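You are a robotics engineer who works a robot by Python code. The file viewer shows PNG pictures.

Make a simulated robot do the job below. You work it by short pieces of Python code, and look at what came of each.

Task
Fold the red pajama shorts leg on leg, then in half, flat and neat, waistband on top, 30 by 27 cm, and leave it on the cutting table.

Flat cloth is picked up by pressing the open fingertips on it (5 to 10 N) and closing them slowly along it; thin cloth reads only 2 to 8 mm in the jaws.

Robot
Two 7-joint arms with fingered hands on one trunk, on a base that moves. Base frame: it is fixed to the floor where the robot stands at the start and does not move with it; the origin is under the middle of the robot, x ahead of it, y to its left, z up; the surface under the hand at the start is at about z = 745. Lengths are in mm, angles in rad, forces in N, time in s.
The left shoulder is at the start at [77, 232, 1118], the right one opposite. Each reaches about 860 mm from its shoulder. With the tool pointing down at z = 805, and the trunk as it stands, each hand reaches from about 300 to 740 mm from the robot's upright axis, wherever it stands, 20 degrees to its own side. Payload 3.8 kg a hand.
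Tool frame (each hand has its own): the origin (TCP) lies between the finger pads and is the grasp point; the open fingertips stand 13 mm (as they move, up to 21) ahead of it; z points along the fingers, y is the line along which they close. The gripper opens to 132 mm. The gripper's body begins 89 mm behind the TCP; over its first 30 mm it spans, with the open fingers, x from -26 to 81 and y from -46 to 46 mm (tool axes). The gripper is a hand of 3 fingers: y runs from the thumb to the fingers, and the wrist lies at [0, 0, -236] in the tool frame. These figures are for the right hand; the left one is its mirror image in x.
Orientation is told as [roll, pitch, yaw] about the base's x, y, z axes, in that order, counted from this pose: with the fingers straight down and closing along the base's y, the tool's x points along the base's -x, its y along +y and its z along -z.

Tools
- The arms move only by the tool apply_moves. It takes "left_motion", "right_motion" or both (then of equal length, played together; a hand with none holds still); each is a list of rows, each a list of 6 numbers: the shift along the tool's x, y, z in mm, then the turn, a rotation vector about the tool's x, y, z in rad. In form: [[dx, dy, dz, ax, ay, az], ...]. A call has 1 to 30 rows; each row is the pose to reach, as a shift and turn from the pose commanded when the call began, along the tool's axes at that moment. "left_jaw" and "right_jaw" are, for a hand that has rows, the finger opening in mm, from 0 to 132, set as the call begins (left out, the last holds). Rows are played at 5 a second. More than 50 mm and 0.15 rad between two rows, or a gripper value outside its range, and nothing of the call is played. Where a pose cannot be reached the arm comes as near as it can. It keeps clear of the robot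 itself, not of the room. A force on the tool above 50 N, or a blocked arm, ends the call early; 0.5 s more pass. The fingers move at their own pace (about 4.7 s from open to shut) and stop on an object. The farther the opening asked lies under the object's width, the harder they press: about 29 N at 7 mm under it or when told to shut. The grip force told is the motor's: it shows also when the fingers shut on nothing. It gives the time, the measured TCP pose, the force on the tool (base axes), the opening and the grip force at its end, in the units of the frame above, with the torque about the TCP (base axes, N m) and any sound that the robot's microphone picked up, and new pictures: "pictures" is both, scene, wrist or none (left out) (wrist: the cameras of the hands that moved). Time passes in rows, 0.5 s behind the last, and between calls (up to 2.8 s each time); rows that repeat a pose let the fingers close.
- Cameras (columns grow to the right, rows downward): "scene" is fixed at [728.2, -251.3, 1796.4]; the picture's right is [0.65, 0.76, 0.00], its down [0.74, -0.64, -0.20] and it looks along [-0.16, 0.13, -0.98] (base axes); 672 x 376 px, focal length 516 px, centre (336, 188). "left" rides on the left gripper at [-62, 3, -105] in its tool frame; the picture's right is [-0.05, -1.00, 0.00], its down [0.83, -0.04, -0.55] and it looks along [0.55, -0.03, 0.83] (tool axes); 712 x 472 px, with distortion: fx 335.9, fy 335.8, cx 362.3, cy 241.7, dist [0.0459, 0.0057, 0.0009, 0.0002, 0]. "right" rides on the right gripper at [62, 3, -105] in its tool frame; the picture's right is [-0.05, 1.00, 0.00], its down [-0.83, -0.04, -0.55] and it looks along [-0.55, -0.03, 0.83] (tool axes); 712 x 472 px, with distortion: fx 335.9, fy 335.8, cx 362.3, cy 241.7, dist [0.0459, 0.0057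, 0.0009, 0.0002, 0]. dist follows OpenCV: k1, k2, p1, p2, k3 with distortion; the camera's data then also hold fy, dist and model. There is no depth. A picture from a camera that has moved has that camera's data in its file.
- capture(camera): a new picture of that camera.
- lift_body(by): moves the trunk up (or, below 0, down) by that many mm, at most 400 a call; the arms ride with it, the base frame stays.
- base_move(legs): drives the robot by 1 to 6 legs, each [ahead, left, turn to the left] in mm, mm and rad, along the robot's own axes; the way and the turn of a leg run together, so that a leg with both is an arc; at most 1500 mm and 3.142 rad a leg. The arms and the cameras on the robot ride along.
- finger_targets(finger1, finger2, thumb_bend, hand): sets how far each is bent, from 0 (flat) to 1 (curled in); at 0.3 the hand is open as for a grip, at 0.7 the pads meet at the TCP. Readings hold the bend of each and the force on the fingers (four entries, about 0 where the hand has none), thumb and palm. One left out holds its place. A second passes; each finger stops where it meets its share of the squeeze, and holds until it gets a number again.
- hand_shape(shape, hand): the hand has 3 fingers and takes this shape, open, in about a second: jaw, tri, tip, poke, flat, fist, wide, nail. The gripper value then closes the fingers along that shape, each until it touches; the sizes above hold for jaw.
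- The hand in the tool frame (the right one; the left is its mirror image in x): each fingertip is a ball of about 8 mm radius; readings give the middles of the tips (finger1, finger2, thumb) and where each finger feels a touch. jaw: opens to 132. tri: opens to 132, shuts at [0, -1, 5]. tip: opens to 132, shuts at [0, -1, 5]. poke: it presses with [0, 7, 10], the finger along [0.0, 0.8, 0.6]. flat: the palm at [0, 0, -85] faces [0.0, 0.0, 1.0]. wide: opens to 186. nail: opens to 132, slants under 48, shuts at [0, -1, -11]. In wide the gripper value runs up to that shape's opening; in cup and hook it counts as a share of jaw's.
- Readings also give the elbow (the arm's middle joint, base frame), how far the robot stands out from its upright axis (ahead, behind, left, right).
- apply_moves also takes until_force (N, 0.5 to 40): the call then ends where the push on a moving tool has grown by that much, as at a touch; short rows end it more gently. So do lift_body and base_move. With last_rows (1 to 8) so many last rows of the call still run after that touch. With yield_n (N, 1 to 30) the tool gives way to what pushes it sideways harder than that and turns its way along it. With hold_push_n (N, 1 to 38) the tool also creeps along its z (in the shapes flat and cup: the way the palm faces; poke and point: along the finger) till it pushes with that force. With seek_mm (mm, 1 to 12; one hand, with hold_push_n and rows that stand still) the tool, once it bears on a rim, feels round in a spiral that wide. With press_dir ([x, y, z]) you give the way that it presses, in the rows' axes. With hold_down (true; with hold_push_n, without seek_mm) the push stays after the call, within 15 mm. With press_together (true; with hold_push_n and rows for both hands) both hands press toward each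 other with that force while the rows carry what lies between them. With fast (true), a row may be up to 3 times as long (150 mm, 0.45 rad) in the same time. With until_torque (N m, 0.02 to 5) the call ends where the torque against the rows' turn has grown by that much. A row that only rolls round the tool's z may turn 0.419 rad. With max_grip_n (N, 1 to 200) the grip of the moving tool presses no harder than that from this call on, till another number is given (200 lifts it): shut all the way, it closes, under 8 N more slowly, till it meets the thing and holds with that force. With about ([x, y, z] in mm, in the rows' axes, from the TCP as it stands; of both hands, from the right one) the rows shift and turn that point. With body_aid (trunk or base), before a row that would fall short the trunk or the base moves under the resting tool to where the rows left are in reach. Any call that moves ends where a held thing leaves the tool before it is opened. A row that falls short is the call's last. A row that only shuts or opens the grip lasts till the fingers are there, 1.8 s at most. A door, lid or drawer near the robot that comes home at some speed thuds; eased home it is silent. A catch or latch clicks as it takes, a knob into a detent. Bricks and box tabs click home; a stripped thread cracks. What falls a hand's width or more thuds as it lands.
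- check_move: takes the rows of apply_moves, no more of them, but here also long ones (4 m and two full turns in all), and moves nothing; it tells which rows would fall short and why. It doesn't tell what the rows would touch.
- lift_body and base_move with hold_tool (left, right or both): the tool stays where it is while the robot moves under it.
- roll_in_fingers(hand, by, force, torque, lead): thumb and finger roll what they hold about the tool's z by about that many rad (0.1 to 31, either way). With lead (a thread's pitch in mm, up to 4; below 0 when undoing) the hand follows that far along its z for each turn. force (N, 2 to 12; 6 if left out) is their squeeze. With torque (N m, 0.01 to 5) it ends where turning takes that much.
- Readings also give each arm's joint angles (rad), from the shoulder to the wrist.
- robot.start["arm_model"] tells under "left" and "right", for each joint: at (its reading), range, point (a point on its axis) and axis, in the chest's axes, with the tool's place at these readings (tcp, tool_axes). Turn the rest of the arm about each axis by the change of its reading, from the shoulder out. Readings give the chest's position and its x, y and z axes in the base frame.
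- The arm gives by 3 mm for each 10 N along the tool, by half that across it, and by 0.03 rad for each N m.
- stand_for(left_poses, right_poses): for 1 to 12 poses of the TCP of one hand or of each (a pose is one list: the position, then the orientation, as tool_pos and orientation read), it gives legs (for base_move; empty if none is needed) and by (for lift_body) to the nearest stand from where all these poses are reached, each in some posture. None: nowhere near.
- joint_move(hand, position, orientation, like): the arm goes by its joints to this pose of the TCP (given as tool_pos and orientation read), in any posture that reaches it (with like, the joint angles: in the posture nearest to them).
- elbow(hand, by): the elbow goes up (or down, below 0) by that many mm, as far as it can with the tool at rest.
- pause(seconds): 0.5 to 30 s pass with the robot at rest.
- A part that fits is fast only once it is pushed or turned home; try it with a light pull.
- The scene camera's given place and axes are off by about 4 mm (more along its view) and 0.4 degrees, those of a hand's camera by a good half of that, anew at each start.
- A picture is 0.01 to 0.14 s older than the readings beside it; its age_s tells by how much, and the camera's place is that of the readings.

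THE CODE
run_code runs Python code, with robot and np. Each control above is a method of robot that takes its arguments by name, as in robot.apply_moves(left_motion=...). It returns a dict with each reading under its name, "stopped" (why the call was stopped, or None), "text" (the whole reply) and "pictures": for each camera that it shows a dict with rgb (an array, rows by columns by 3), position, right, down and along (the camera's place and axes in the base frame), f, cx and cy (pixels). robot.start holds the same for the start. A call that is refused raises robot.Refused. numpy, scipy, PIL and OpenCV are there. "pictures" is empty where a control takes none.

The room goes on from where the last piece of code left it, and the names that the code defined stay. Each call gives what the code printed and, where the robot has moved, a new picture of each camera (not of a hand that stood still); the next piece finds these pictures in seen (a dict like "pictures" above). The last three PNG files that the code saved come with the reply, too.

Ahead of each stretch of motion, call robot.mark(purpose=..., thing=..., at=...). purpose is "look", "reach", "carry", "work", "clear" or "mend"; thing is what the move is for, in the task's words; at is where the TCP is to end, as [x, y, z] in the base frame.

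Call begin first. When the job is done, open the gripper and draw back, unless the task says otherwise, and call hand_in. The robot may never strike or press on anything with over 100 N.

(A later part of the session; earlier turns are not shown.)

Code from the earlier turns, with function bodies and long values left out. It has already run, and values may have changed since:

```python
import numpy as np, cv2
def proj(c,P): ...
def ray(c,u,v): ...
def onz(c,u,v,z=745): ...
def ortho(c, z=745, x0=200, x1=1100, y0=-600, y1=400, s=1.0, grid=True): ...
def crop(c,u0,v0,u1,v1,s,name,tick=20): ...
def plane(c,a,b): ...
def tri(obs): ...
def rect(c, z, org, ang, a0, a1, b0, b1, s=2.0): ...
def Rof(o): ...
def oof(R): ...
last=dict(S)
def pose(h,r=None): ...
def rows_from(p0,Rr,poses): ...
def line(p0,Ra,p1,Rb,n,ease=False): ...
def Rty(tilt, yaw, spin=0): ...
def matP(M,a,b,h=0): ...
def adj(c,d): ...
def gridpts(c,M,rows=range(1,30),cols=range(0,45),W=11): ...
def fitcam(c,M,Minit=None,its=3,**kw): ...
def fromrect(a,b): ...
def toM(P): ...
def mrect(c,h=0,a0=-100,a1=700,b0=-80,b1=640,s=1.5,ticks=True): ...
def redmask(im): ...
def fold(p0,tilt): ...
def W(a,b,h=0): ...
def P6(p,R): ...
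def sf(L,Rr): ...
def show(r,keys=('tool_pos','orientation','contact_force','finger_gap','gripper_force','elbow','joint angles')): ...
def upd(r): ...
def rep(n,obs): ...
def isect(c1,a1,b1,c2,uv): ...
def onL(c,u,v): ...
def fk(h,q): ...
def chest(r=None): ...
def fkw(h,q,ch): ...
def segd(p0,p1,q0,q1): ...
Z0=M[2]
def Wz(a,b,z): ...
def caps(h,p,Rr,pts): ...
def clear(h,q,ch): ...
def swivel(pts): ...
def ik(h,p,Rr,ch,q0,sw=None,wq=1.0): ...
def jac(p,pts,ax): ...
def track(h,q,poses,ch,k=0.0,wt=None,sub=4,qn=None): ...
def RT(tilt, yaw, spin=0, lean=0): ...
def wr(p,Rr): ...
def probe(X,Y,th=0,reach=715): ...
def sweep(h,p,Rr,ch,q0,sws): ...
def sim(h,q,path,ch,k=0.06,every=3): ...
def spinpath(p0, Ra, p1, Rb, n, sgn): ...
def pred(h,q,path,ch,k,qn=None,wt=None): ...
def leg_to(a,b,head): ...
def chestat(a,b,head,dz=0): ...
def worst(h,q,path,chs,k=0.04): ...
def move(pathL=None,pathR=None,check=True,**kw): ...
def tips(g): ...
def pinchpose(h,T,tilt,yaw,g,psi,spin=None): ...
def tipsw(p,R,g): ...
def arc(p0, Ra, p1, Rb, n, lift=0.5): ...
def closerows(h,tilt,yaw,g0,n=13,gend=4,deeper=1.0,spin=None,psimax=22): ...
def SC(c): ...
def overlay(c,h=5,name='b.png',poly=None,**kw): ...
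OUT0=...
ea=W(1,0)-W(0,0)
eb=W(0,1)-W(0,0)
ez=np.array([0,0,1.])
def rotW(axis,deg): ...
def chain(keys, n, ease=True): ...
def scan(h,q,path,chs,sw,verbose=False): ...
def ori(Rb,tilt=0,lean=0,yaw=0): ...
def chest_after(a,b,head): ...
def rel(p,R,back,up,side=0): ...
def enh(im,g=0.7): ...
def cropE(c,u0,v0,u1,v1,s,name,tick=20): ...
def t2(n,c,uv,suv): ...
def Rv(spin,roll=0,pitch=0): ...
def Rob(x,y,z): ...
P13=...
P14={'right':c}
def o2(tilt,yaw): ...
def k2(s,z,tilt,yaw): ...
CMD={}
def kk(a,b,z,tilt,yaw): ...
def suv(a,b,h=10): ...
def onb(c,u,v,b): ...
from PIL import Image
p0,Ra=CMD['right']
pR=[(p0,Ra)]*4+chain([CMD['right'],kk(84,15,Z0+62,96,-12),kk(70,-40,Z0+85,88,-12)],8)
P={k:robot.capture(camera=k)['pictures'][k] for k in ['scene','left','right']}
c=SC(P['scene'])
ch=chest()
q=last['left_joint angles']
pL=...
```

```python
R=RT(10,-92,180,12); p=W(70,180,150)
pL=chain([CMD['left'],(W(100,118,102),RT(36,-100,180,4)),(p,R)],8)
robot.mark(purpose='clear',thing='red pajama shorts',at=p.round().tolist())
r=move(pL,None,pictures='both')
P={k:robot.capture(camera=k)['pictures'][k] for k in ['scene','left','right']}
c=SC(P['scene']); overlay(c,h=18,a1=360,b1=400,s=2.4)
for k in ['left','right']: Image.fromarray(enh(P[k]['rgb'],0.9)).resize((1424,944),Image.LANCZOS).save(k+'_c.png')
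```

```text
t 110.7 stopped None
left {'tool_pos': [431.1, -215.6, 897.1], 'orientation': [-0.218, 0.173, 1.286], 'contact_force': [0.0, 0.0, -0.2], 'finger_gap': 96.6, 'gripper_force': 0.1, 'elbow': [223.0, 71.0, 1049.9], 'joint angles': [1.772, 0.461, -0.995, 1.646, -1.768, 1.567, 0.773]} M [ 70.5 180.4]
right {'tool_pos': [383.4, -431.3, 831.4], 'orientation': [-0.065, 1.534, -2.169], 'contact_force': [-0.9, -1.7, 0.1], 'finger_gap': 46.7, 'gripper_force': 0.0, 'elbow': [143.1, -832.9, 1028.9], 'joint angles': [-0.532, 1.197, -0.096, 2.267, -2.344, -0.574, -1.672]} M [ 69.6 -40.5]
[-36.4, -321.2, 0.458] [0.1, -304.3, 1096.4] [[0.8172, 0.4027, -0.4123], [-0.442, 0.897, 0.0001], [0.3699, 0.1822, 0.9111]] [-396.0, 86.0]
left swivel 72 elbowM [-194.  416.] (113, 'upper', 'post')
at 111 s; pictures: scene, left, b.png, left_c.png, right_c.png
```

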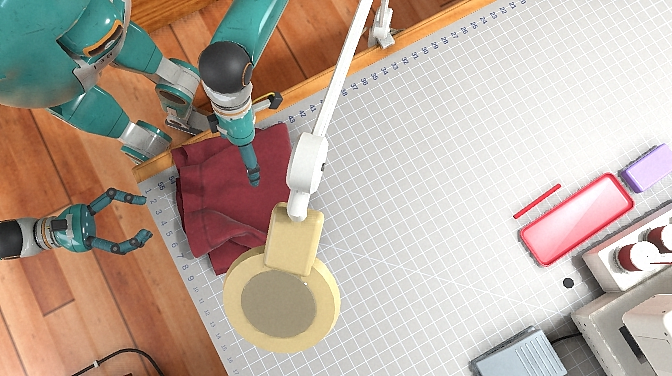

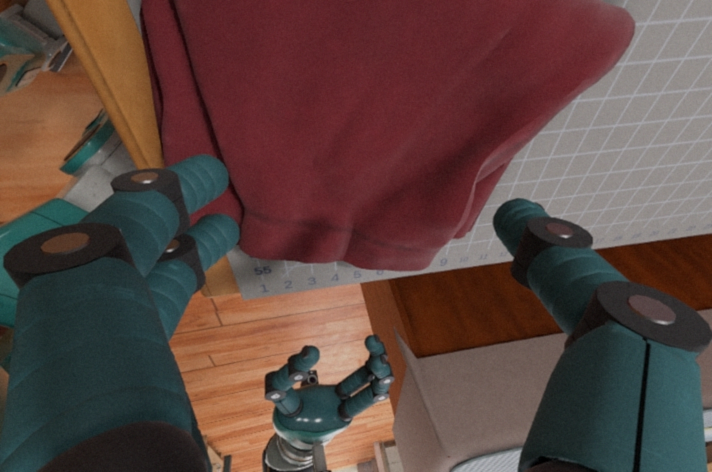

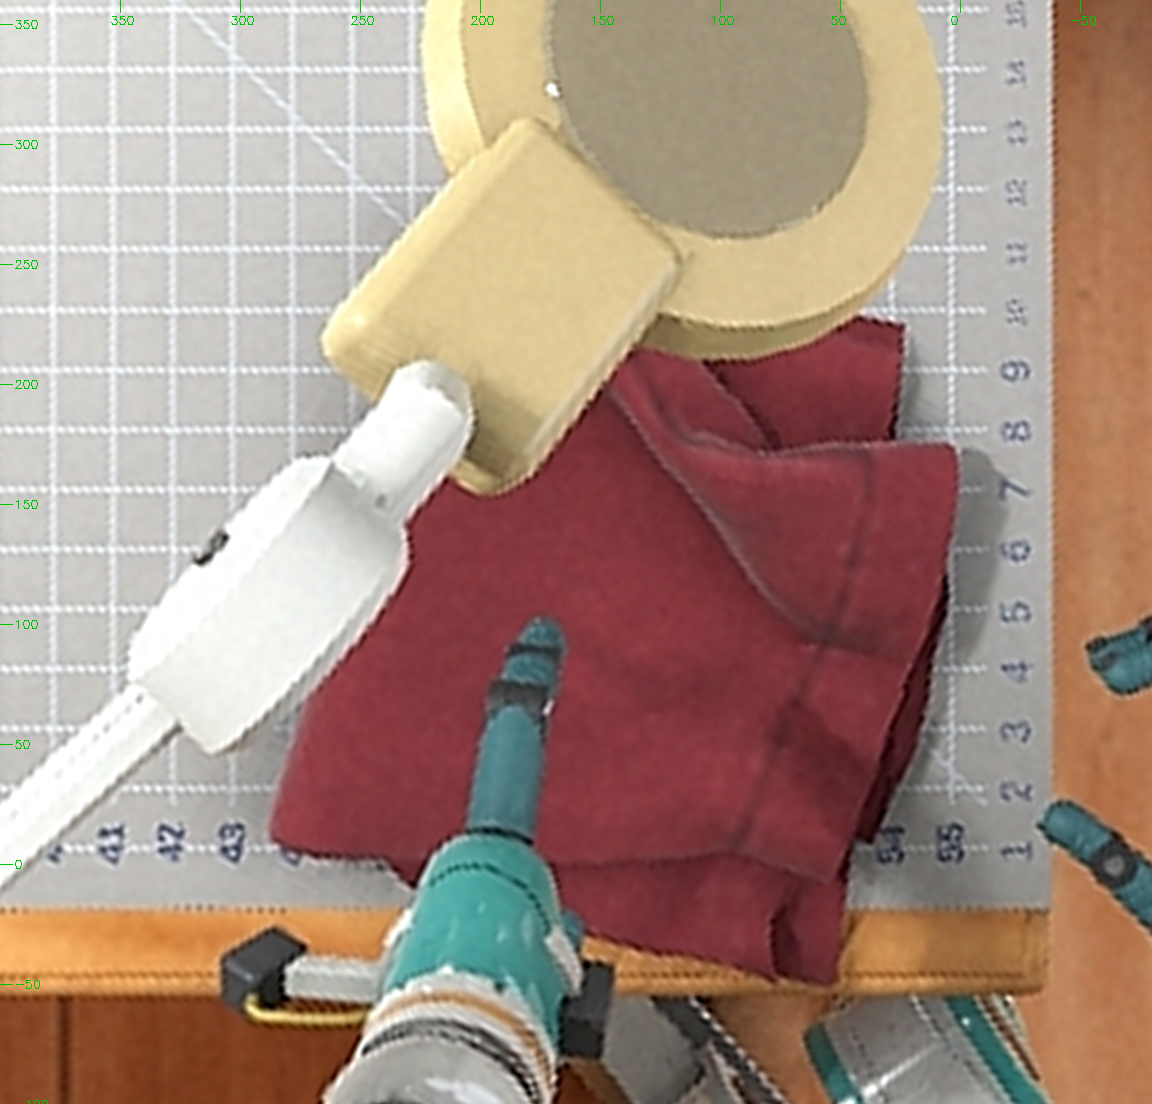

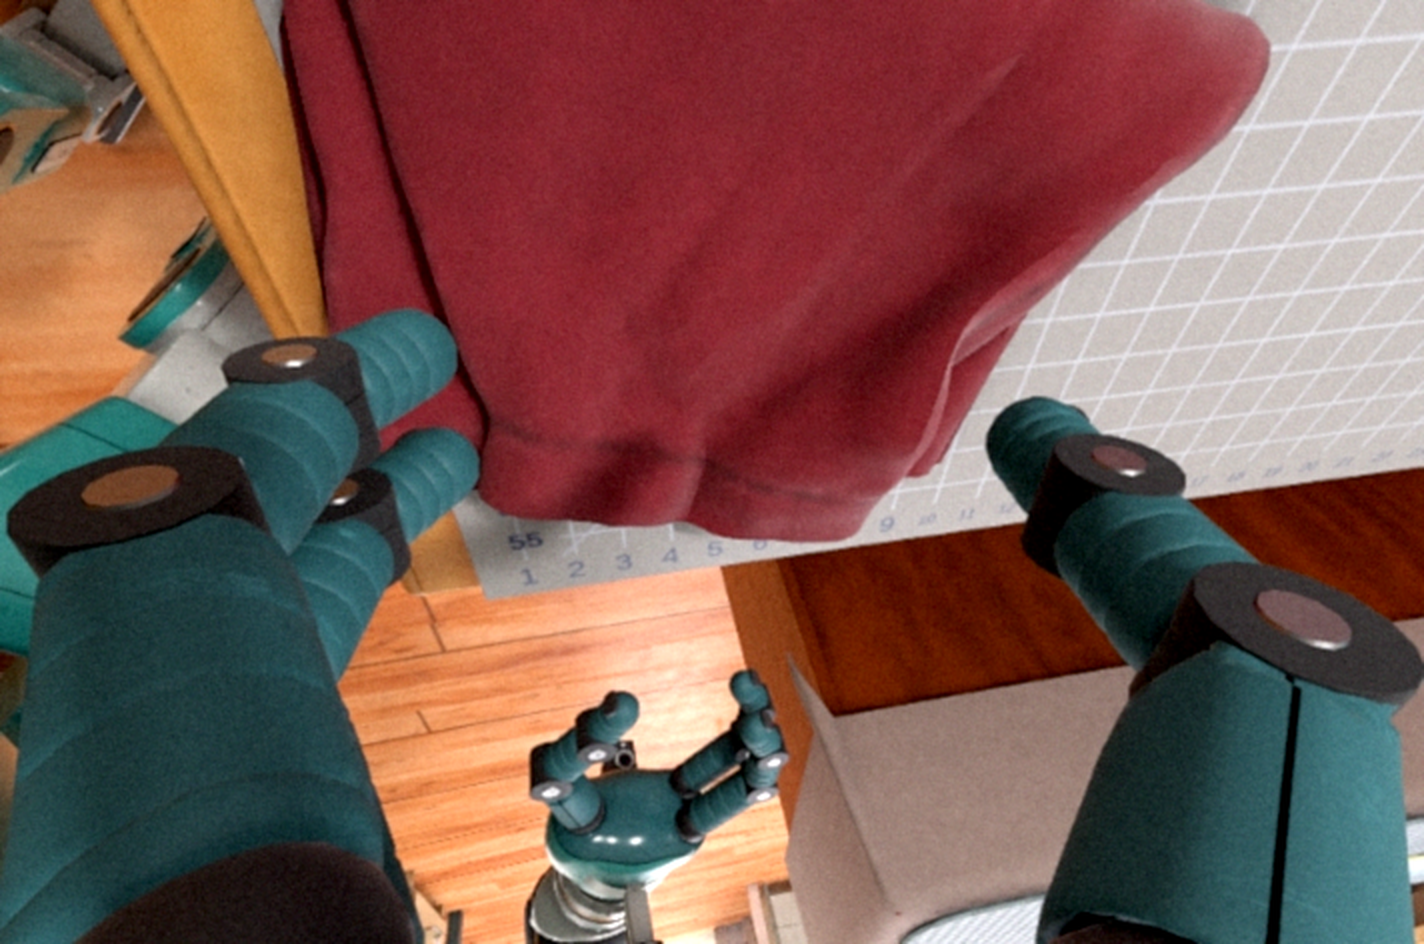

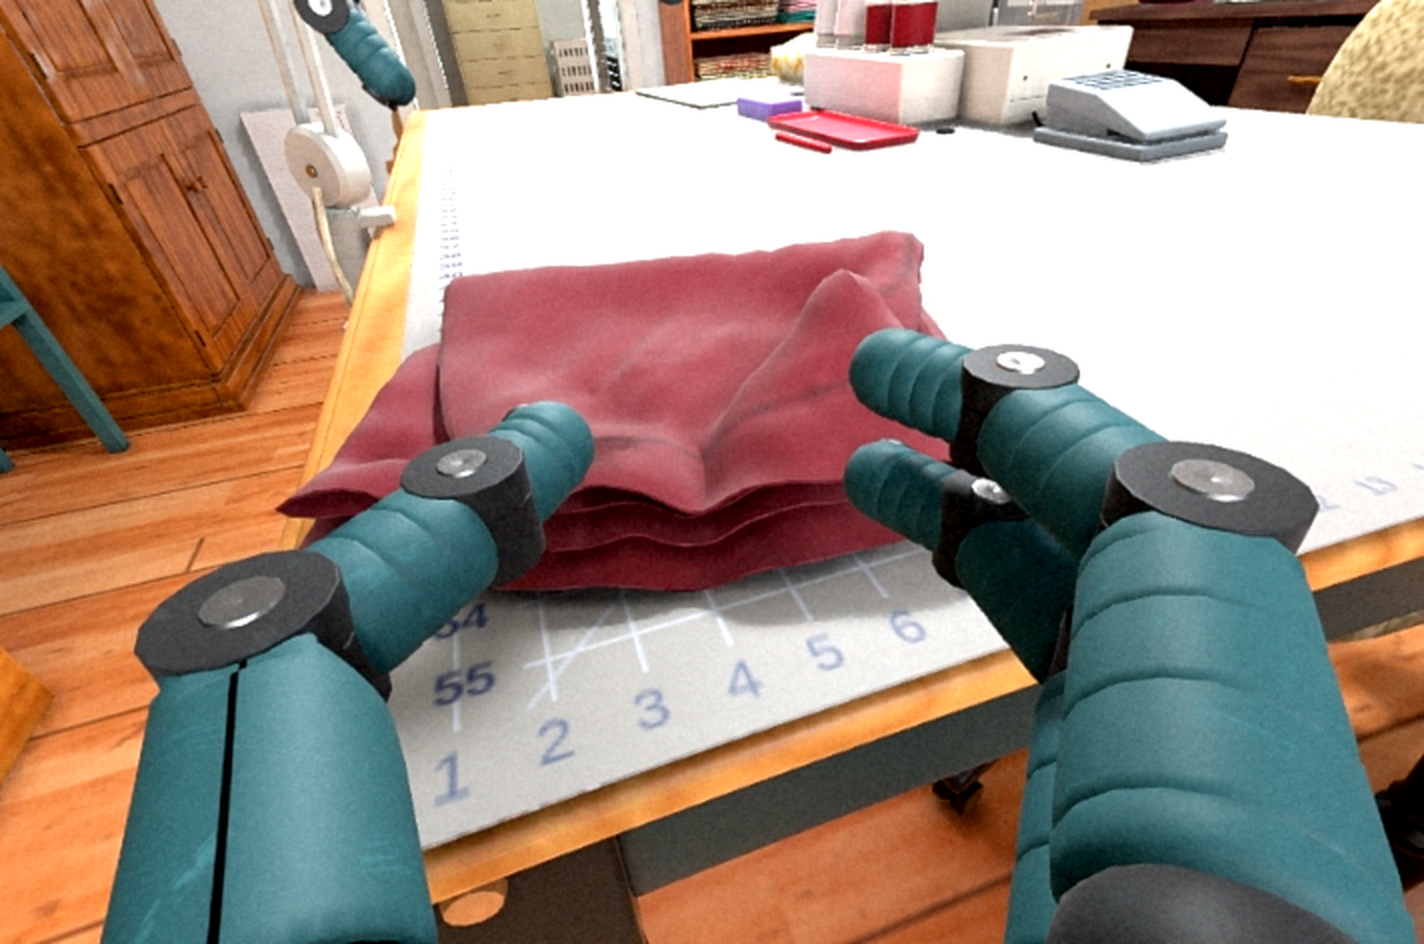

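```python
overlay(P['left'],h=20,a1=360,b1=400,s=2.4,name='bl.png')
cropE(P['left'],400,60,600,290,5,'cl.png')
cropE(P['scene'],170,190,290,290,9,'cs.png',tick=10)
```

```text
at 111 s; pictures: bl.png, cl.png, cs.png
```

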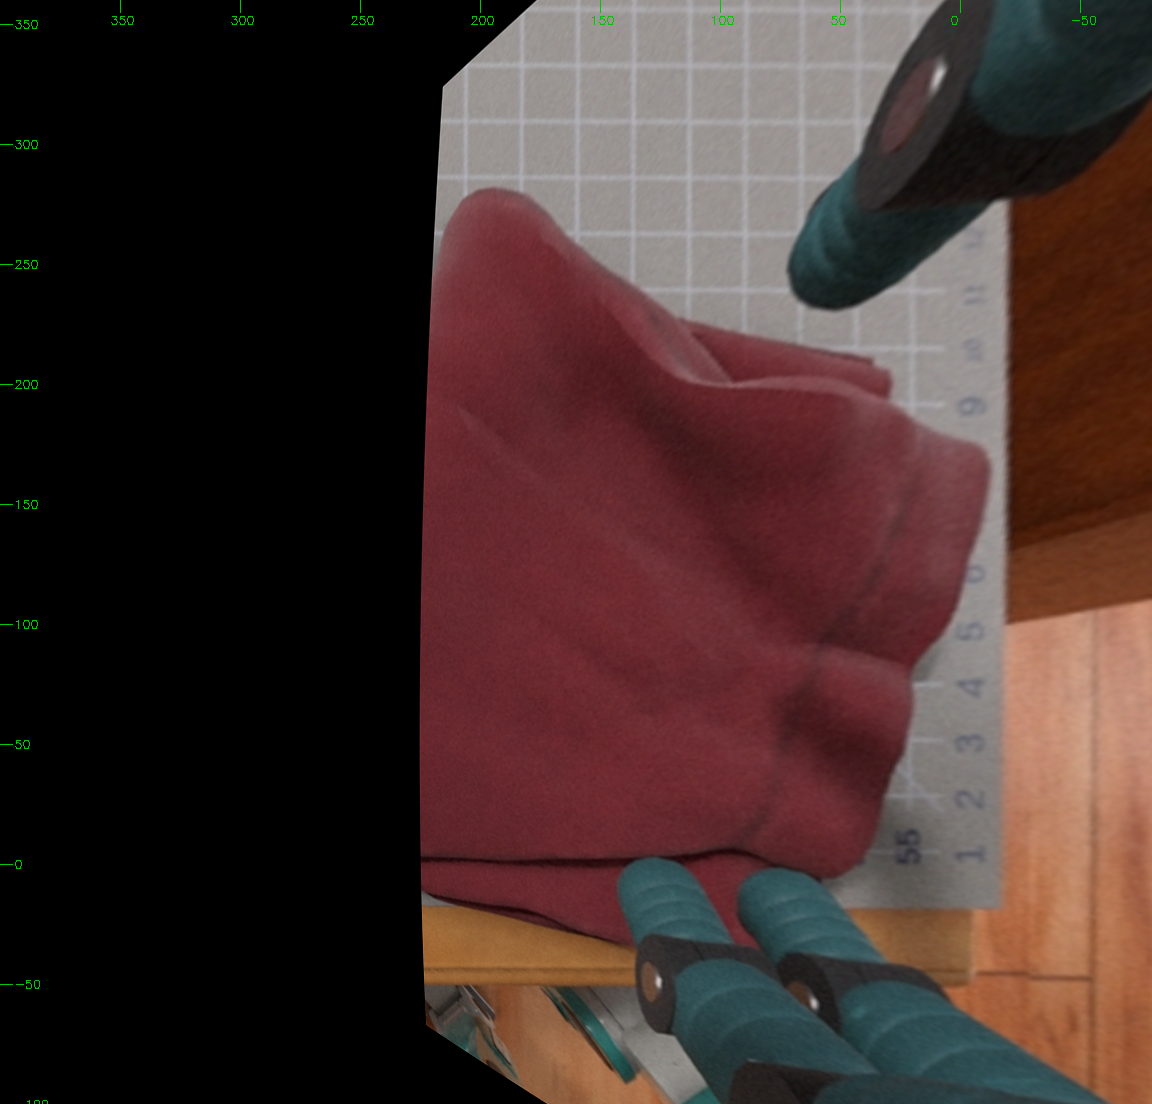

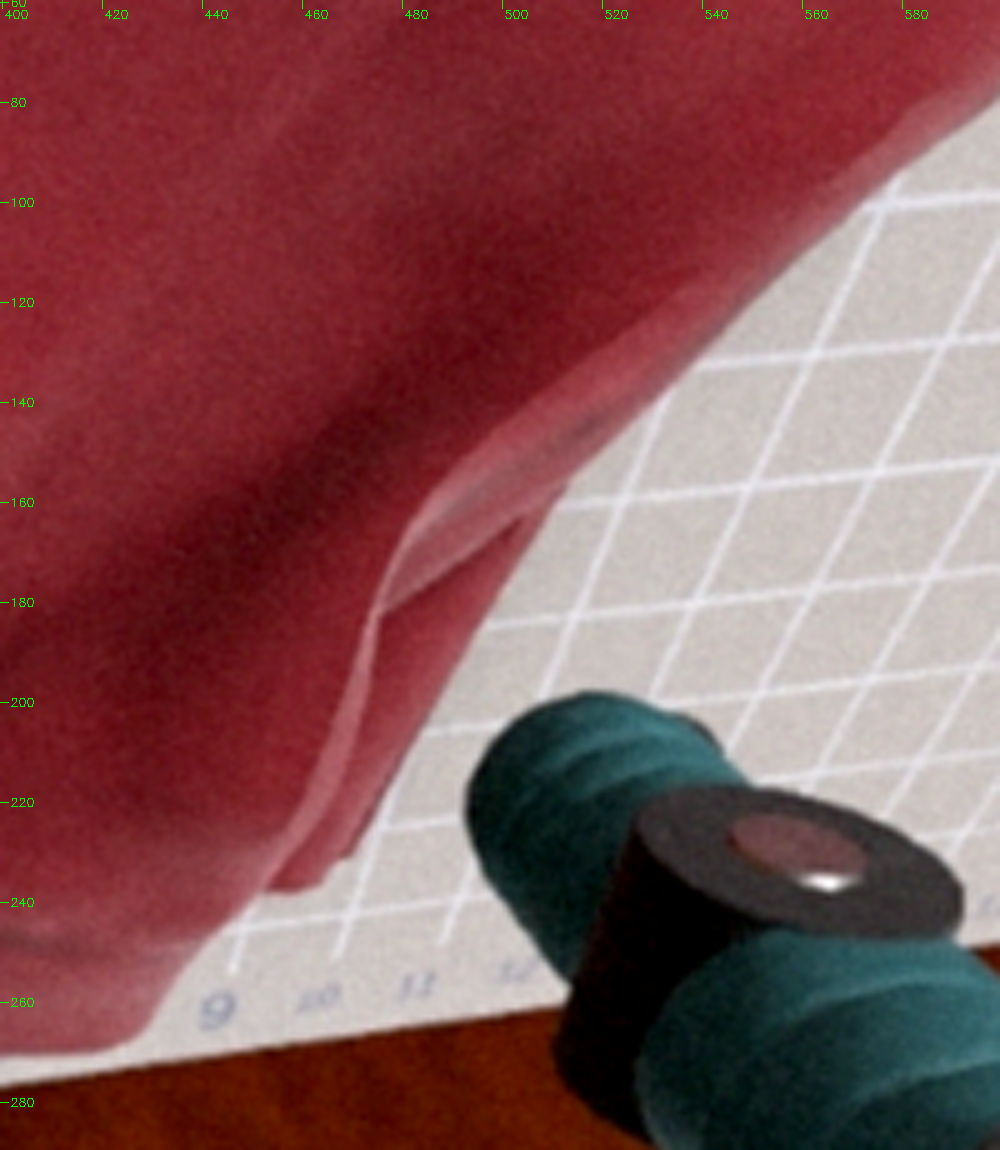

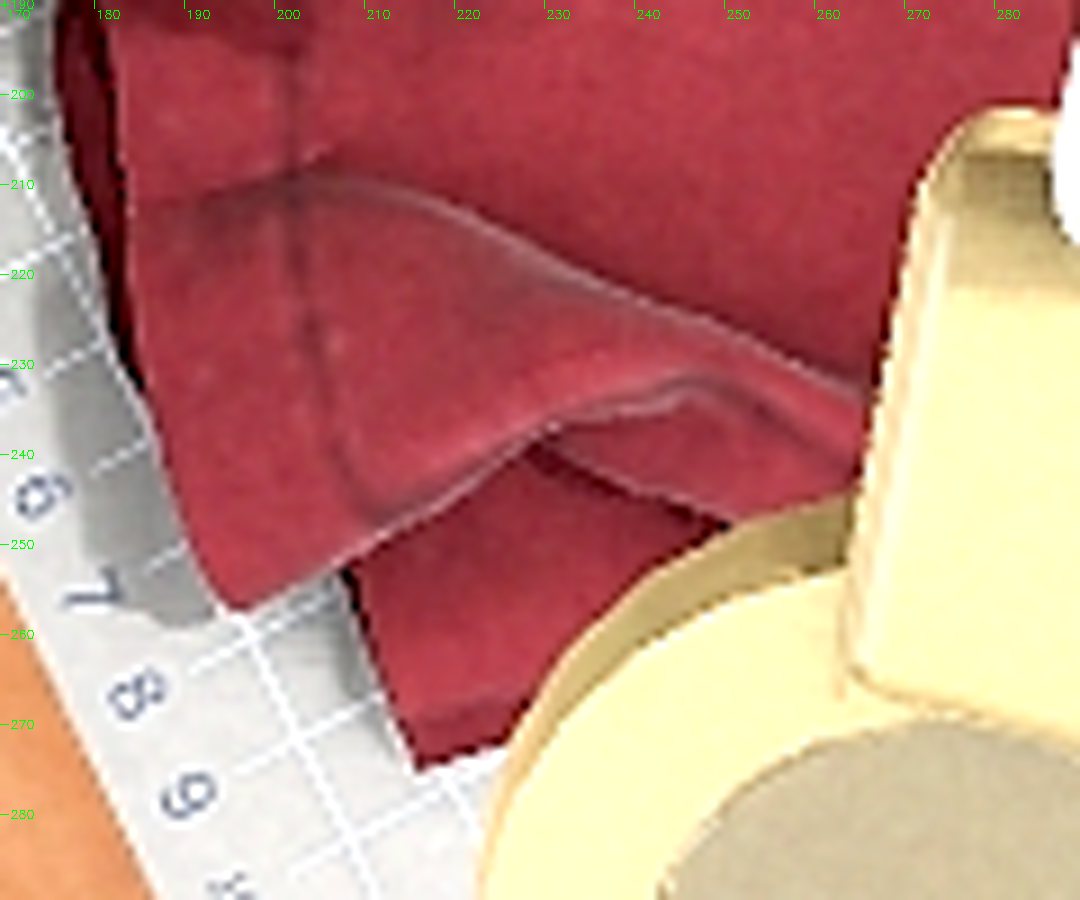

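```python
sN=SC(P['scene']); L_=P['left']; R_=P['right']
t2('peak L',L_,(484,163),(247,231)); t2('peak R',R_,(422,136),(247,231))
t2('band far corner',L_,(427,268),(196,257))
t2('band seam far',L_,(447,240),(210,248))
t2('hem inner',L_,(464,236),(216,275))
t2('band dip R',R_,(352,256),(184,212)); t2('band dip L',L_,(345,260),(184,212))
for uv in[(634,25),(620,8),(600,0)]: print(uv,[toM(onz(L_,*uv,Z0+h)).round() for h in(15,30,45)])
for uv in[(457,116),(460,122),(226,139),(350,127),(139,255),(250,294),(350,295),(450,273)]: print('R',uv,[toM(onz(R_,*uv,Z0+h)).round().tolist() for h in(10,20,30,45)])
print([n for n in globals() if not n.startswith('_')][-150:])
cropE(R_,330,90,500,290,6,'cr.png')
```

```text
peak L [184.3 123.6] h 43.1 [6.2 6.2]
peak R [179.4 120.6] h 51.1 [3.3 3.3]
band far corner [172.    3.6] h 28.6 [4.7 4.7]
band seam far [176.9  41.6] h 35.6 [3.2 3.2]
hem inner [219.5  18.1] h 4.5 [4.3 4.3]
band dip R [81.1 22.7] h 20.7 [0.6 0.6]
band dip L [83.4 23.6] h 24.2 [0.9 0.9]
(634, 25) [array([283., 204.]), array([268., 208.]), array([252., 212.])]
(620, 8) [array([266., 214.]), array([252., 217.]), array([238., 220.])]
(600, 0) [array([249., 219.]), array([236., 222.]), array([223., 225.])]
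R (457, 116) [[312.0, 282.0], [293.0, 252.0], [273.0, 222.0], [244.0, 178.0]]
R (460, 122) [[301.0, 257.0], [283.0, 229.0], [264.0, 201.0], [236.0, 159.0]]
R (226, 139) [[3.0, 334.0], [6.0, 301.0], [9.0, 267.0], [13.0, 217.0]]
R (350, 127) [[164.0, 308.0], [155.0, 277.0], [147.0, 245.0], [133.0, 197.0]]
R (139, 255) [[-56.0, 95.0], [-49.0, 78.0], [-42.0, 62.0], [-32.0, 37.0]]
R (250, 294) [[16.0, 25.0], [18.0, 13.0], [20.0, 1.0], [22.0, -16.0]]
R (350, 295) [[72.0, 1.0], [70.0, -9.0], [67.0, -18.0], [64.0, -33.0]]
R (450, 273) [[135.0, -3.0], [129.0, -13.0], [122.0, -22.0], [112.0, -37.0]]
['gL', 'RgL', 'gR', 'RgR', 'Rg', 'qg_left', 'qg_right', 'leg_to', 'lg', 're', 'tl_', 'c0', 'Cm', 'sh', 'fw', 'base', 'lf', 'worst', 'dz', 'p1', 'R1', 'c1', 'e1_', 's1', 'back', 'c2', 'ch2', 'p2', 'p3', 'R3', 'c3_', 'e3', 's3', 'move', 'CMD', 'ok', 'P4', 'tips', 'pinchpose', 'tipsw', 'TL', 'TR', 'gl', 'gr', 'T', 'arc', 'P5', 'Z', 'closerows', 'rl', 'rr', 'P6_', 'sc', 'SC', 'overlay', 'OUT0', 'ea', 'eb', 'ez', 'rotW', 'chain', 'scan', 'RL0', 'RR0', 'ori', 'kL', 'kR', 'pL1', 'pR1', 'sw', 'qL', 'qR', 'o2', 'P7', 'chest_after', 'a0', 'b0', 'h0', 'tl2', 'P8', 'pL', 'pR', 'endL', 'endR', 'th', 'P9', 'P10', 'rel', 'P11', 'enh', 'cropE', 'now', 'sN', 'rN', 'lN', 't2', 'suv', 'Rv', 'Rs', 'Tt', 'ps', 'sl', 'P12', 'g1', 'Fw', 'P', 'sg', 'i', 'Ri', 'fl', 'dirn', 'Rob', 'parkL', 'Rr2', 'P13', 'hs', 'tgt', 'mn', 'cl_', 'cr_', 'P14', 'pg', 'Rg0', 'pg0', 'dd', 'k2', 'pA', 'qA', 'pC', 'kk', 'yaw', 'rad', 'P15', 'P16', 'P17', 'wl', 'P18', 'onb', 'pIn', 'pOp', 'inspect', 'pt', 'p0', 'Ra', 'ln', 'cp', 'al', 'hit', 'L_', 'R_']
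at 111 s; pictures: cr.png
```

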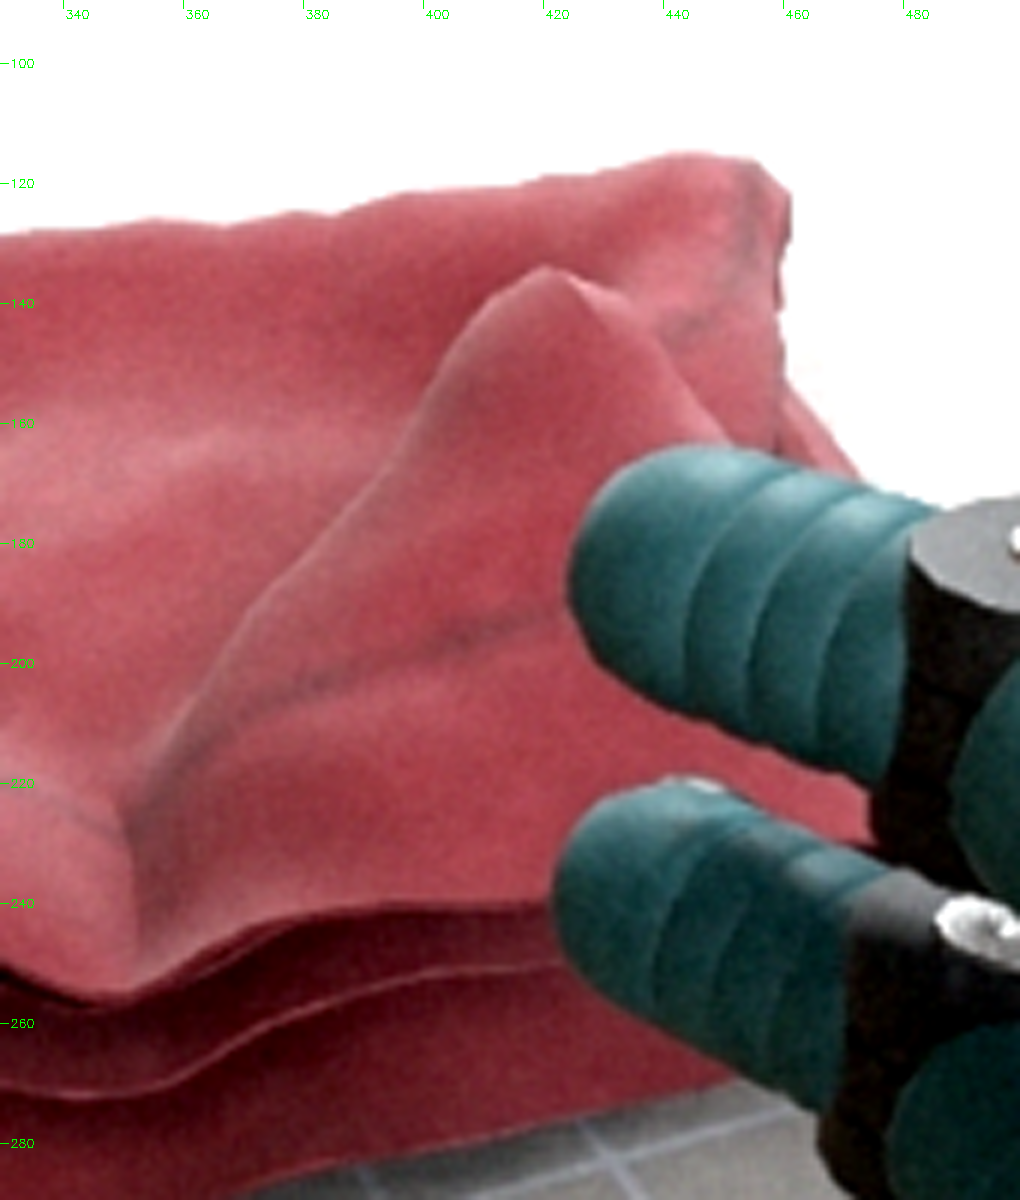

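```python
print(OUT0)
for n in ['P12','P13','P14','P15','P16']:
    v=globals()[n]; print(n,type(v),list(v.keys()) if isinstance(v,dict) else '')
s0=SC(robot.start['pictures']['scene']) if 'scene' in robot.start['pictures'] else None
overlay(s0,h=4,poly=[OUT0],s=1.5,name='b0.png')
overlay(SC(P14['scene']),h=8,s=1.5,name='b14.png')
overlay(SC(P13['scene']),h=8,s=1.5,name='b13.png')
```

```text
[(-46, 25), (236, 17), (255, 177), (274, 203), (289, 177), (302, 15), (590, 10), (572, 180), (558, 199), (555, 267), (528, 355), (482, 452), (482, 489), (88, 500), (84, 458), (41, 385), (13, 320), (-4, 262), (-10, 215), (-25, 195)]
P12 <class 'dict'> ['scene', 'right']
P13 <class 'dict'> ['scene', 'right', 'left']
P14 <class 'dict'> ['right']
P15 <class 'dict'> ['scene', 'right']
P16 <class 'dict'> ['scene', 'right']
Traceback (most recent call last):
  File "code84", line 7, in <module>
    overlay(SC(P14['scene']),h=8,s=1.5,name='b14.png')
               ~~~^^^^^^^^^
KeyError: 'scene'
at 111 s; pictures: b0.png
```

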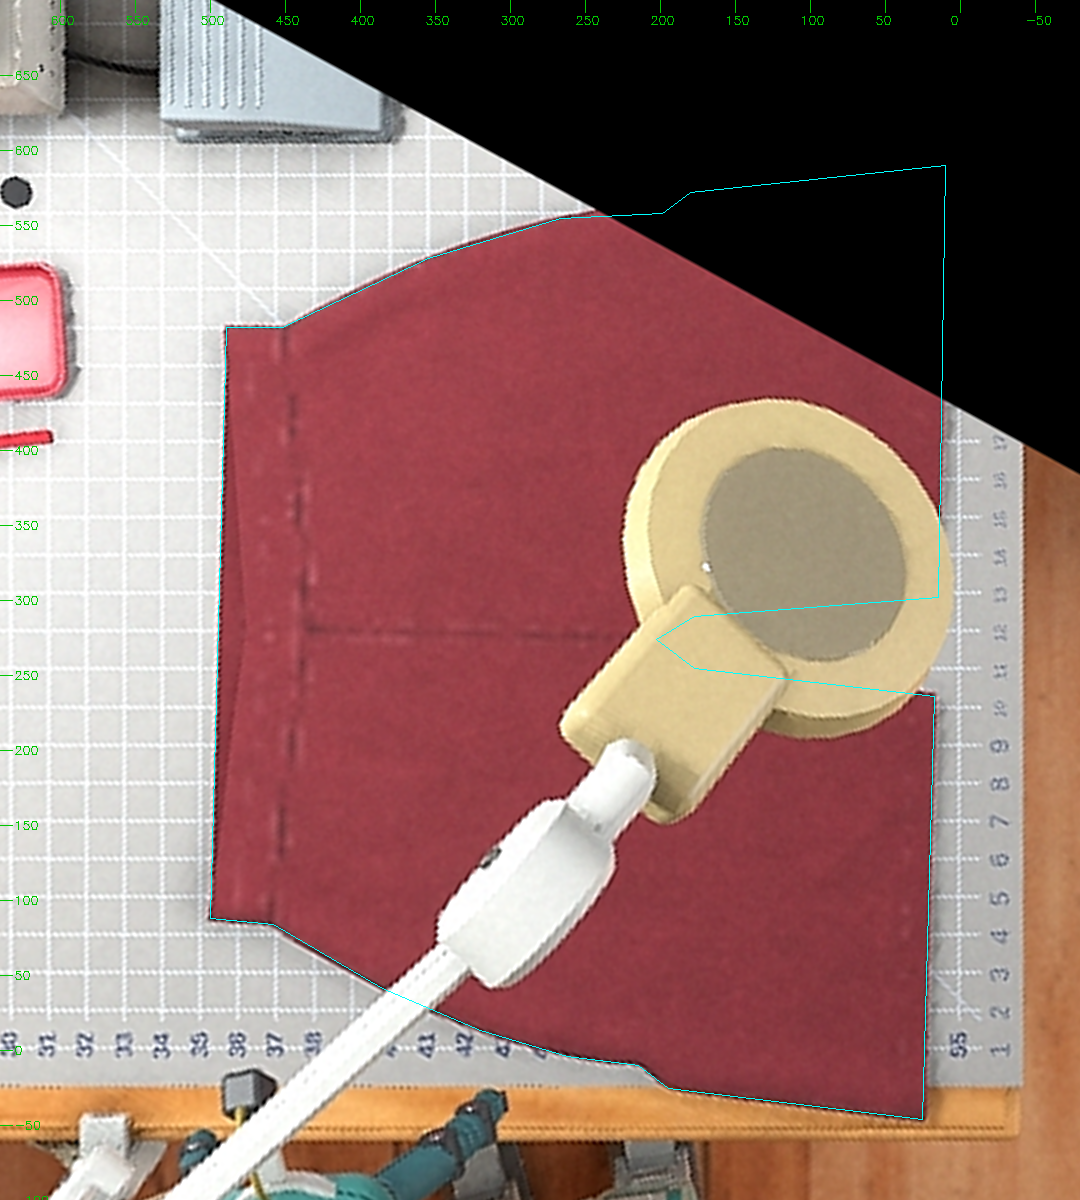

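```python
overlay(SC(P13['scene']),h=8,s=1.5,name='b13.png')
# half pattern in its own axes: x from centre line (negative = outward), y from hem
ax=np.array([280-274.,494-203.]); ax=np.array([285-269.,494.5-16.]); ax/=np.linalg.norm(ax); nx=np.array([ax[1],-ax[0]])
o=np.array([269.,16.])
half=np.array([(-46,25),(236,17),(255,177),(274,203),(285,494.5),(88,500),(84,458),(41,385),(13,320),(-4,262),(-10,215),(-25,195)],float)
H=np.c_[(half-o)@nx,(half-o)@ax]; print(H.round())
def foldp(H,y0,th):
    n=np.array([np.sin(np.radians(th)),np.cos(np.radians(th))]); p0=np.array([-140,y0])
    pts=[]
    for i in range(len(H)):
        for s in np.linspace(0,1,30): pts.append(H[i]+(H[(i+1)%len(H)]-H[i])*s)
    pts=np.array(pts); d=(pts-p0)@n; q=pts-2*np.maximum(d,0)[:,None]*n
    return q
for th in(0,3,5,7,10,13):
    for y0 in(230,239,248):
        q=foldp(H,y0,th); rc=cv2.minAreaRect(q.astype(np.float32))
        print(th,y0,np.round(rc[1]),round(rc[2],1),'axis',np.ptp(q,axis=0).round(),'band',q[4*30].round(),q[5*30].round())
```

```text
[[-315.   -2.]
 [ -33.   -0.]
 [ -19.  160.]
 [  -1.  187.]
 [   0.  479.]
 [-197.  478.]
 [-200.  436.]
 [-240.  361.]
 [-266.  295.]
 [-281.  237.]
 [-285.  190.]
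 [-300.  169.]]
0 230 [247. 315.] 89.5 axis [315. 249.] band [  0. -19.] [-197.  -18.]
0 239 [315. 240.] 0.1 axis [315. 240.] band [ 0. -1.] [-197.    0.]
0 248 [315. 249.] 0.2 axis [315. 249.] band [ 0. 17.] [-197.   18.]
3 230 [251. 295.] 84.0 axis [314. 269.] band [-27. -32.] [-223.  -10.]
3 239 [249. 301.] 86.2 axis [314. 260.] band [-26. -14.] [-222.    8.]
3 248 [258. 301.] 86.4 axis [314. 256.] band [-25.   4.] [-221.   26.]
5 230 [260. 293.] 82.0 axis [314. 281.] band [-45. -39.] [-239.   -4.]
5 239 [255. 296.] 84.9 axis [314. 272.] band [-44. -21.] [-238.   14.]
5 248 [263. 296.] 84.9 axis [314. 263.] band [-42.  -4.] [-236.   32.]
7 230 [261. 291.] 80.4 axis [314. 292.] band [-64. -45.] [-255.    3.]
7 239 [259. 293.] 82.2 axis [314. 282.] band [-62. -28.] [-253.   21.]
7 248 [269. 294.] 82.4 axis [314. 274.] band [-60. -10.] [-251.   39.]
10 230 [268. 292.] 79.8 axis [314. 305.] band [-94. -52.] [-278.   17.]
10 239 [267. 291.] 80.4 axis [314. 297.] band [-90. -34.] [-275.   34.]
10 248 [276. 291.] 80.4 axis [314. 288.] band [-87. -17.] [-272.   52.]
13 230 [273. 298.] 76.9 axis [314. 316.] band [-123.  -55.] [-300.   32.]
13 239 [274. 293.] 79.5 axis [314. 307.] band [-119.  -38.] [-296.   49.]
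13 248 [282. 291.] 80.4 axis [314. 298.] band [-115.  -21.] [-292.   67.]
at 111 s; pictures: b13.png
```

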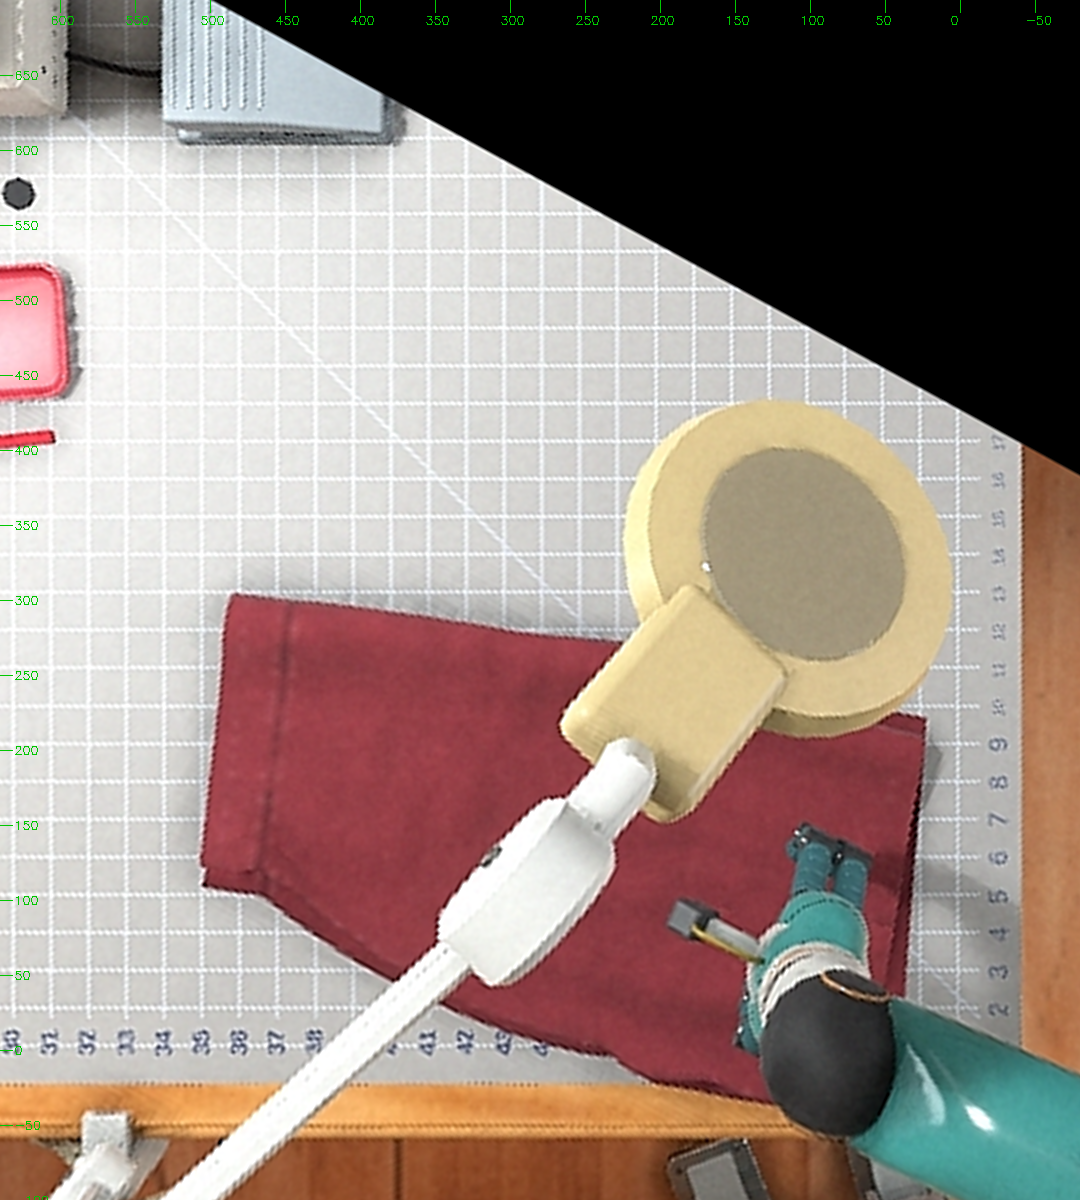

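```python
def RE(tilt,dirdeg):
    # right hand, thumb under: fingers point along mat heading dirdeg (from +a toward +b), tilt from straight down
    d=np.cos(np.radians(dirdeg))*ea+np.sin(np.radians(dirdeg))*eb; t=np.radians(tilt)
    z=np.sin(t)*d-np.cos(t)*ez; y=np.cos(t)*d+np.sin(t)*ez; return np.c_[np.cross(y,z),y,z]
ch=chest(); q=last['right_joint angles']; sw=swivel(fkw('right',q,ch)[2]); print(sw)
pA=chain([CMD['right'],(W(140,-52,60),RE(76,80))],13)
pB=chain([pA[-1],(W(150,-15,42),RE(52,80)),(W(158,22,32),RE(45,80))],8)
for s_ in(-121,-100,-80,-60):
    r1=scan('right',q,pA,[ch]*len(pA),s_); r2=scan('right',r1[0],pB,[ch]*len(pB),s_); print(s_,r1[0].round(2),r1[1:],r2[0].round(2),r2[1:])
print(robot.check_move(right_motion=rows_from(*CMD['right'],pA+pB))['text'])
rows=np.array(rows_from(*CMD['right'],pA)); print(np.round(np.linalg.norm(np.diff(rows[:,3:],axis=0),axis=1),3))
for p,R in pA[::2]+pB:
    print([ (toM(x).round().tolist(),round(x[2]-Z0)) for x in [p+R@np.array(v) for v in([0,-27,4],[0,-42,-17],[0,-59,-46],[0,-46,-100])]])
```

```text
-120.5810263109487
-121 [-0.47  1.41  0.03  2.06 -2.62 -0.52 -2.71] ((338, 'fingers', 'head'), np.float64(0.0), 1000000000) [ 0.5   1.79 -0.72  2.25 -2.35  0.18 -2.58] ((287, 'hand', 'head'), np.float64(0.0), 1000000000)
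-100 [-0.46  1.33  0.09  2.06 -2.83 -0.48 -2.53] ((338, 'fingers', 'head'), np.float64(0.4), 1000000000) [ 0.14  1.64 -0.27  2.23 -2.03  0.32 -2.97] ((287, 'hand', 'head'), np.float64(1.4), 1000000000)
-80 [-0.46  1.32  0.08  2.06 -2.83 -0.47 -2.53] ((338, 'fingers', 'head'), np.float64(0.9), 1000000000) [ 0.12  1.61 -0.24  2.24 -2.05  0.35 -2.97] ((287, 'hand', 'head'), np.float64(3.3), 1000000000)
-60 [-0.46  1.32  0.08  2.06 -2.83 -0.47 -2.54] ((337, 'fingers', 'head'), np.float64(1.4), 1000000000) [ 0.11  1.59 -0.21  2.24 -2.06  0.38 -2.97] ((288, 'hand', 'head'), np.float64(4.8), 1000000000)
every row is in reach
right fingertips at the last pose, as now bent (base frame): [[482.0, -360.0, 798.0], [504.0, -369.0, 797.0], [475.0, -408.0, 752.0]]
[0.102 0.12  0.133 0.143 0.149 0.151 0.149 0.143 0.133 0.12  0.102 0.08 ]
[([49.0, -29.0], 81), ([28.0, -44.0], 81), ([4.0, -67.0], 81), ([-0.0, -122.0], 84)]
[([59.0, -32.0], 72), ([40.0, -49.0], 69), ([16.0, -72.0], 66), ([14.0, -127.0], 72)]
[([74.0, -36.0], 61), ([56.0, -54.0], 55), ([36.0, -80.0], 48), ([34.0, -134.0], 59)]
[([91.0, -42.0], 51), ([77.0, -62.0], 42), ([60.0, -89.0], 33), ([59.0, -142.0], 49)]
[([110.0, -47.0], 42), ([100.0, -68.0], 32), ([87.0, -98.0], 22), ([84.0, -149.0], 42)]
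[([127.0, -51.0], 36), ([120.0, -74.0], 26), ([112.0, -105.0], 16), ([106.0, -155.0], 40)]
[([140.0, -55.0], 33), ([135.0, -78.0], 23), ([130.0, -110.0], 14), ([121.0, -159.0], 40)]
[([141.0, -50.0], 29), ([137.0, -75.0], 22), ([131.0, -107.0], 15), ([123.0, -154.0], 44)]
[([143.0, -45.0], 25), ([139.0, -69.0], 20), ([133.0, -102.0], 16), ([125.0, -146.0], 50)]
[([145.0, -37.0], 22), ([141.0, -63.0], 19), ([135.0, -96.0], 19), ([128.0, -135.0], 57)]
[([147.0, -29.0], 19), ([143.0, -55.0], 19), ([137.0, -88.0], 23), ([131.0, -122.0], 66)]
[([150.0, -19.0], 15), ([145.0, -45.0], 17), ([140.0, -77.0], 23), ([134.0, -110.0], 68)]
[([152.0, -9.0], 13), ([148.0, -34.0], 16), ([142.0, -67.0], 23), ([136.0, -98.0], 68)]
[([154.0, -1.0], 11), ([149.0, -26.0], 15), ([144.0, -58.0], 23), ([139.0, -87.0], 69)]
[([155.0, 6.0], 10), ([151.0, -19.0], 14), ([145.0, -51.0], 23), ([140.0, -80.0], 70)]
at 111 s; pictures: scene
```

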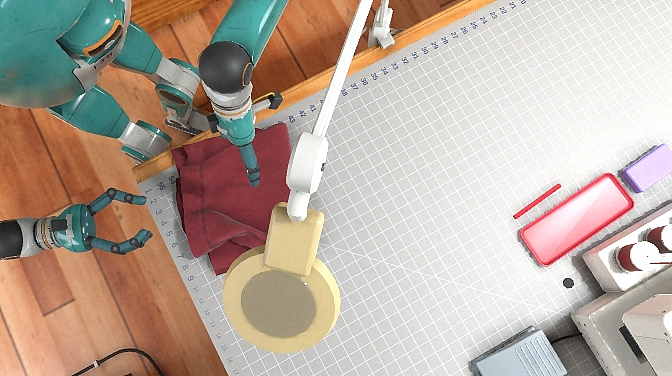

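```python
def fmt(r): return (r[0].round(2).tolist(),)+tuple(r[1:])
for hd in(80,72):
  pA=chain([CMD['right'],(W(138,-52,60),RE(74,hd))],14)
  pB=chain([pA[-1],(W(150,-15,42),RE(52,hd)),(W(158,22,32),RE(45,hd))],7)
  pC=chain([pB[-1],(W(185,50,75),RE(48,hd)),(W(215,80,80),RE(52,hd)),(W(205,30,36),RE(50,hd))],9)
  for s_ in(-121,-105):
    r1=scan('right',q,pA,[ch]*len(pA),s_); r2=scan('right',r1[0],pB,[ch]*len(pB),s_); r3=scan('right',r2[0],pC,[ch]*len(pC),s_); print(hd,s_,fmt(r1),fmt(r2),fmt(r3),sep='\n   ')
  print(robot.check_move(right_motion=rows_from(*CMD['right'],pA+pB+pC))['text'])
qL=last['left_joint angles']
for t,y in((33,20),(40,20),(28,25)):
    pL=chain([CMD['left'],(W(140,125,125),RT(t-5,y+15)),(W(168,112,95),RT(t,y))],14)
    pL2=chain([pL[-1],(W(170,112,38),RT(t,y)),(W(205,150,100),RT(t,y)),(W(235,175,100),RT(t,y)),(W(230,145,42),RT(t,y))],14)
    r1=scan('left',qL,pL,[ch]*len(pL),60); r2=scan('left',r1[0],pL2,[ch]*len(pL2),60); print(t,y,fmt(r1),fmt(r2),sep='\n   ')
    print(robot.check_move(left_motion=rows_from(*CMD['left'],pL+pL2))['text'])
```

```text
80
   -121
   ([-0.51, 1.42, 0.07, 2.09, -2.64, -0.47, -2.69], (338, 'fingers', 'head'), np.float64(0.0), 1000000000)
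   ([0.49, 1.79, -0.72, 2.25, -2.35, 0.18, -2.58], (287, 'hand', 'head'), np.float64(0.1), 1000000000)
   ([0.95, 1.78, -1.21, 2.09, -2.83, -0.03, -2.1], (213, 'hand', 'head'), np.float64(0.9), 1000000000)
80
   -105
   ([-0.49, 1.35, 0.11, 2.09, -2.83, -0.44, -2.52], (338, 'fingers', 'head'), np.float64(0.3), 1000000000)
   ([0.14, 1.64, -0.28, 2.23, -2.03, 0.32, -2.97], (287, 'hand', 'head'), np.float64(1.4), 1000000000)
   ([0.94, 1.78, -1.19, 2.09, -2.83, -0.02, -2.1], (214, 'hand', 'head'), np.float64(2.2), 1000000000)
every row is in reach
right fingertips at the last pose, as now bent (base frame): [[529.0, -364.0, 804.0], [551.0, -372.0, 803.0], [524.0, -408.0, 755.0]]
72
   -121
   ([-0.53, 1.33, 0.09, 2.18, -2.37, -0.35, -2.97], (339, 'fingers', 'head'), np.float64(0.2), 1000000000)
   ([0.52, 1.78, -0.75, 2.32, -2.83, 0.32, -2.02], (294, 'hand', 'head'), np.float64(0.6), 1000000000)
   ([0.51, 1.73, -0.72, 2.16, -2.83, 0.17, -2.04], (220, 'hand', 'head'), np.float64(0.1), 1000000000)
72
   -105
   ([-0.51, 1.2, 0.15, 2.18, -2.83, -0.27, -2.56], (339, 'fingers', 'head'), np.float64(0.1), 1000000000)
   ([0.09, 1.56, -0.2, 2.3, -2.37, 0.45, -2.6], (294, 'hand', 'head'), np.float64(0.2), 1000000000)
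   ([0.17, 1.55, -0.26, 2.14, -2.18, 0.3, -2.81], (220, 'hand', 'head'), np.float64(0.0), 1000000000)
every row is in reach
right fingertips at the last pose, as now bent (base frame): [[532.0, -364.0, 804.0], [554.0, -376.0, 803.0], [521.0, -407.0, 755.0]]
33
   20
   ([1.66, -0.0, -1.04, 1.38, -2.6, 1.62, -0.38], (124, 'upper', 'post'), np.float64(0.0), 199)
   ([1.68, -0.09, -1.04, 0.98, -2.61, 1.33, -0.54], (145, 'fore', 'head'), np.float64(0.0), 167)
every row is in reach
left fingertips at the last pose, as now bent (base frame): [[585.0, -226.0, 791.0], [564.0, -230.0, 778.0], [589.0, -341.0, 786.0]]
40
   20
   ([1.61, 0.01, -1.09, 1.47, -2.74, 1.61, -0.33], (124, 'upper', 'post'), np.float64(0.0), 191)
   ([1.62, -0.05, -1.08, 1.1, -2.76, 1.31, -0.44], (165, 'cam', 'neck'), np.float64(0.0), 155)
every row is in reach
left fingertips at the last pose, as now bent (base frame): [[584.0, -226.0, 792.0], [566.0, -229.0, 778.0], [590.0, -341.0, 786.0]]
28
   25
   ([1.71, -0.05, -1.01, 1.27, -2.52, 1.66, -0.34], (124, 'upper', 'post'), np.float64(0.0), 212)
   ([1.74, -0.15, -1.0, 0.81, -2.54, 1.35, -0.53], (122, 'fore', 'head'), np.float64(0.0), 179)
every row is in reach
left fingertips at the last pose, as now bent (base frame): [[580.0, -225.0, 789.0], [559.0, -231.0, 779.0], [594.0, -340.0, 786.0]]
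at 111 s; pictures: scene
```

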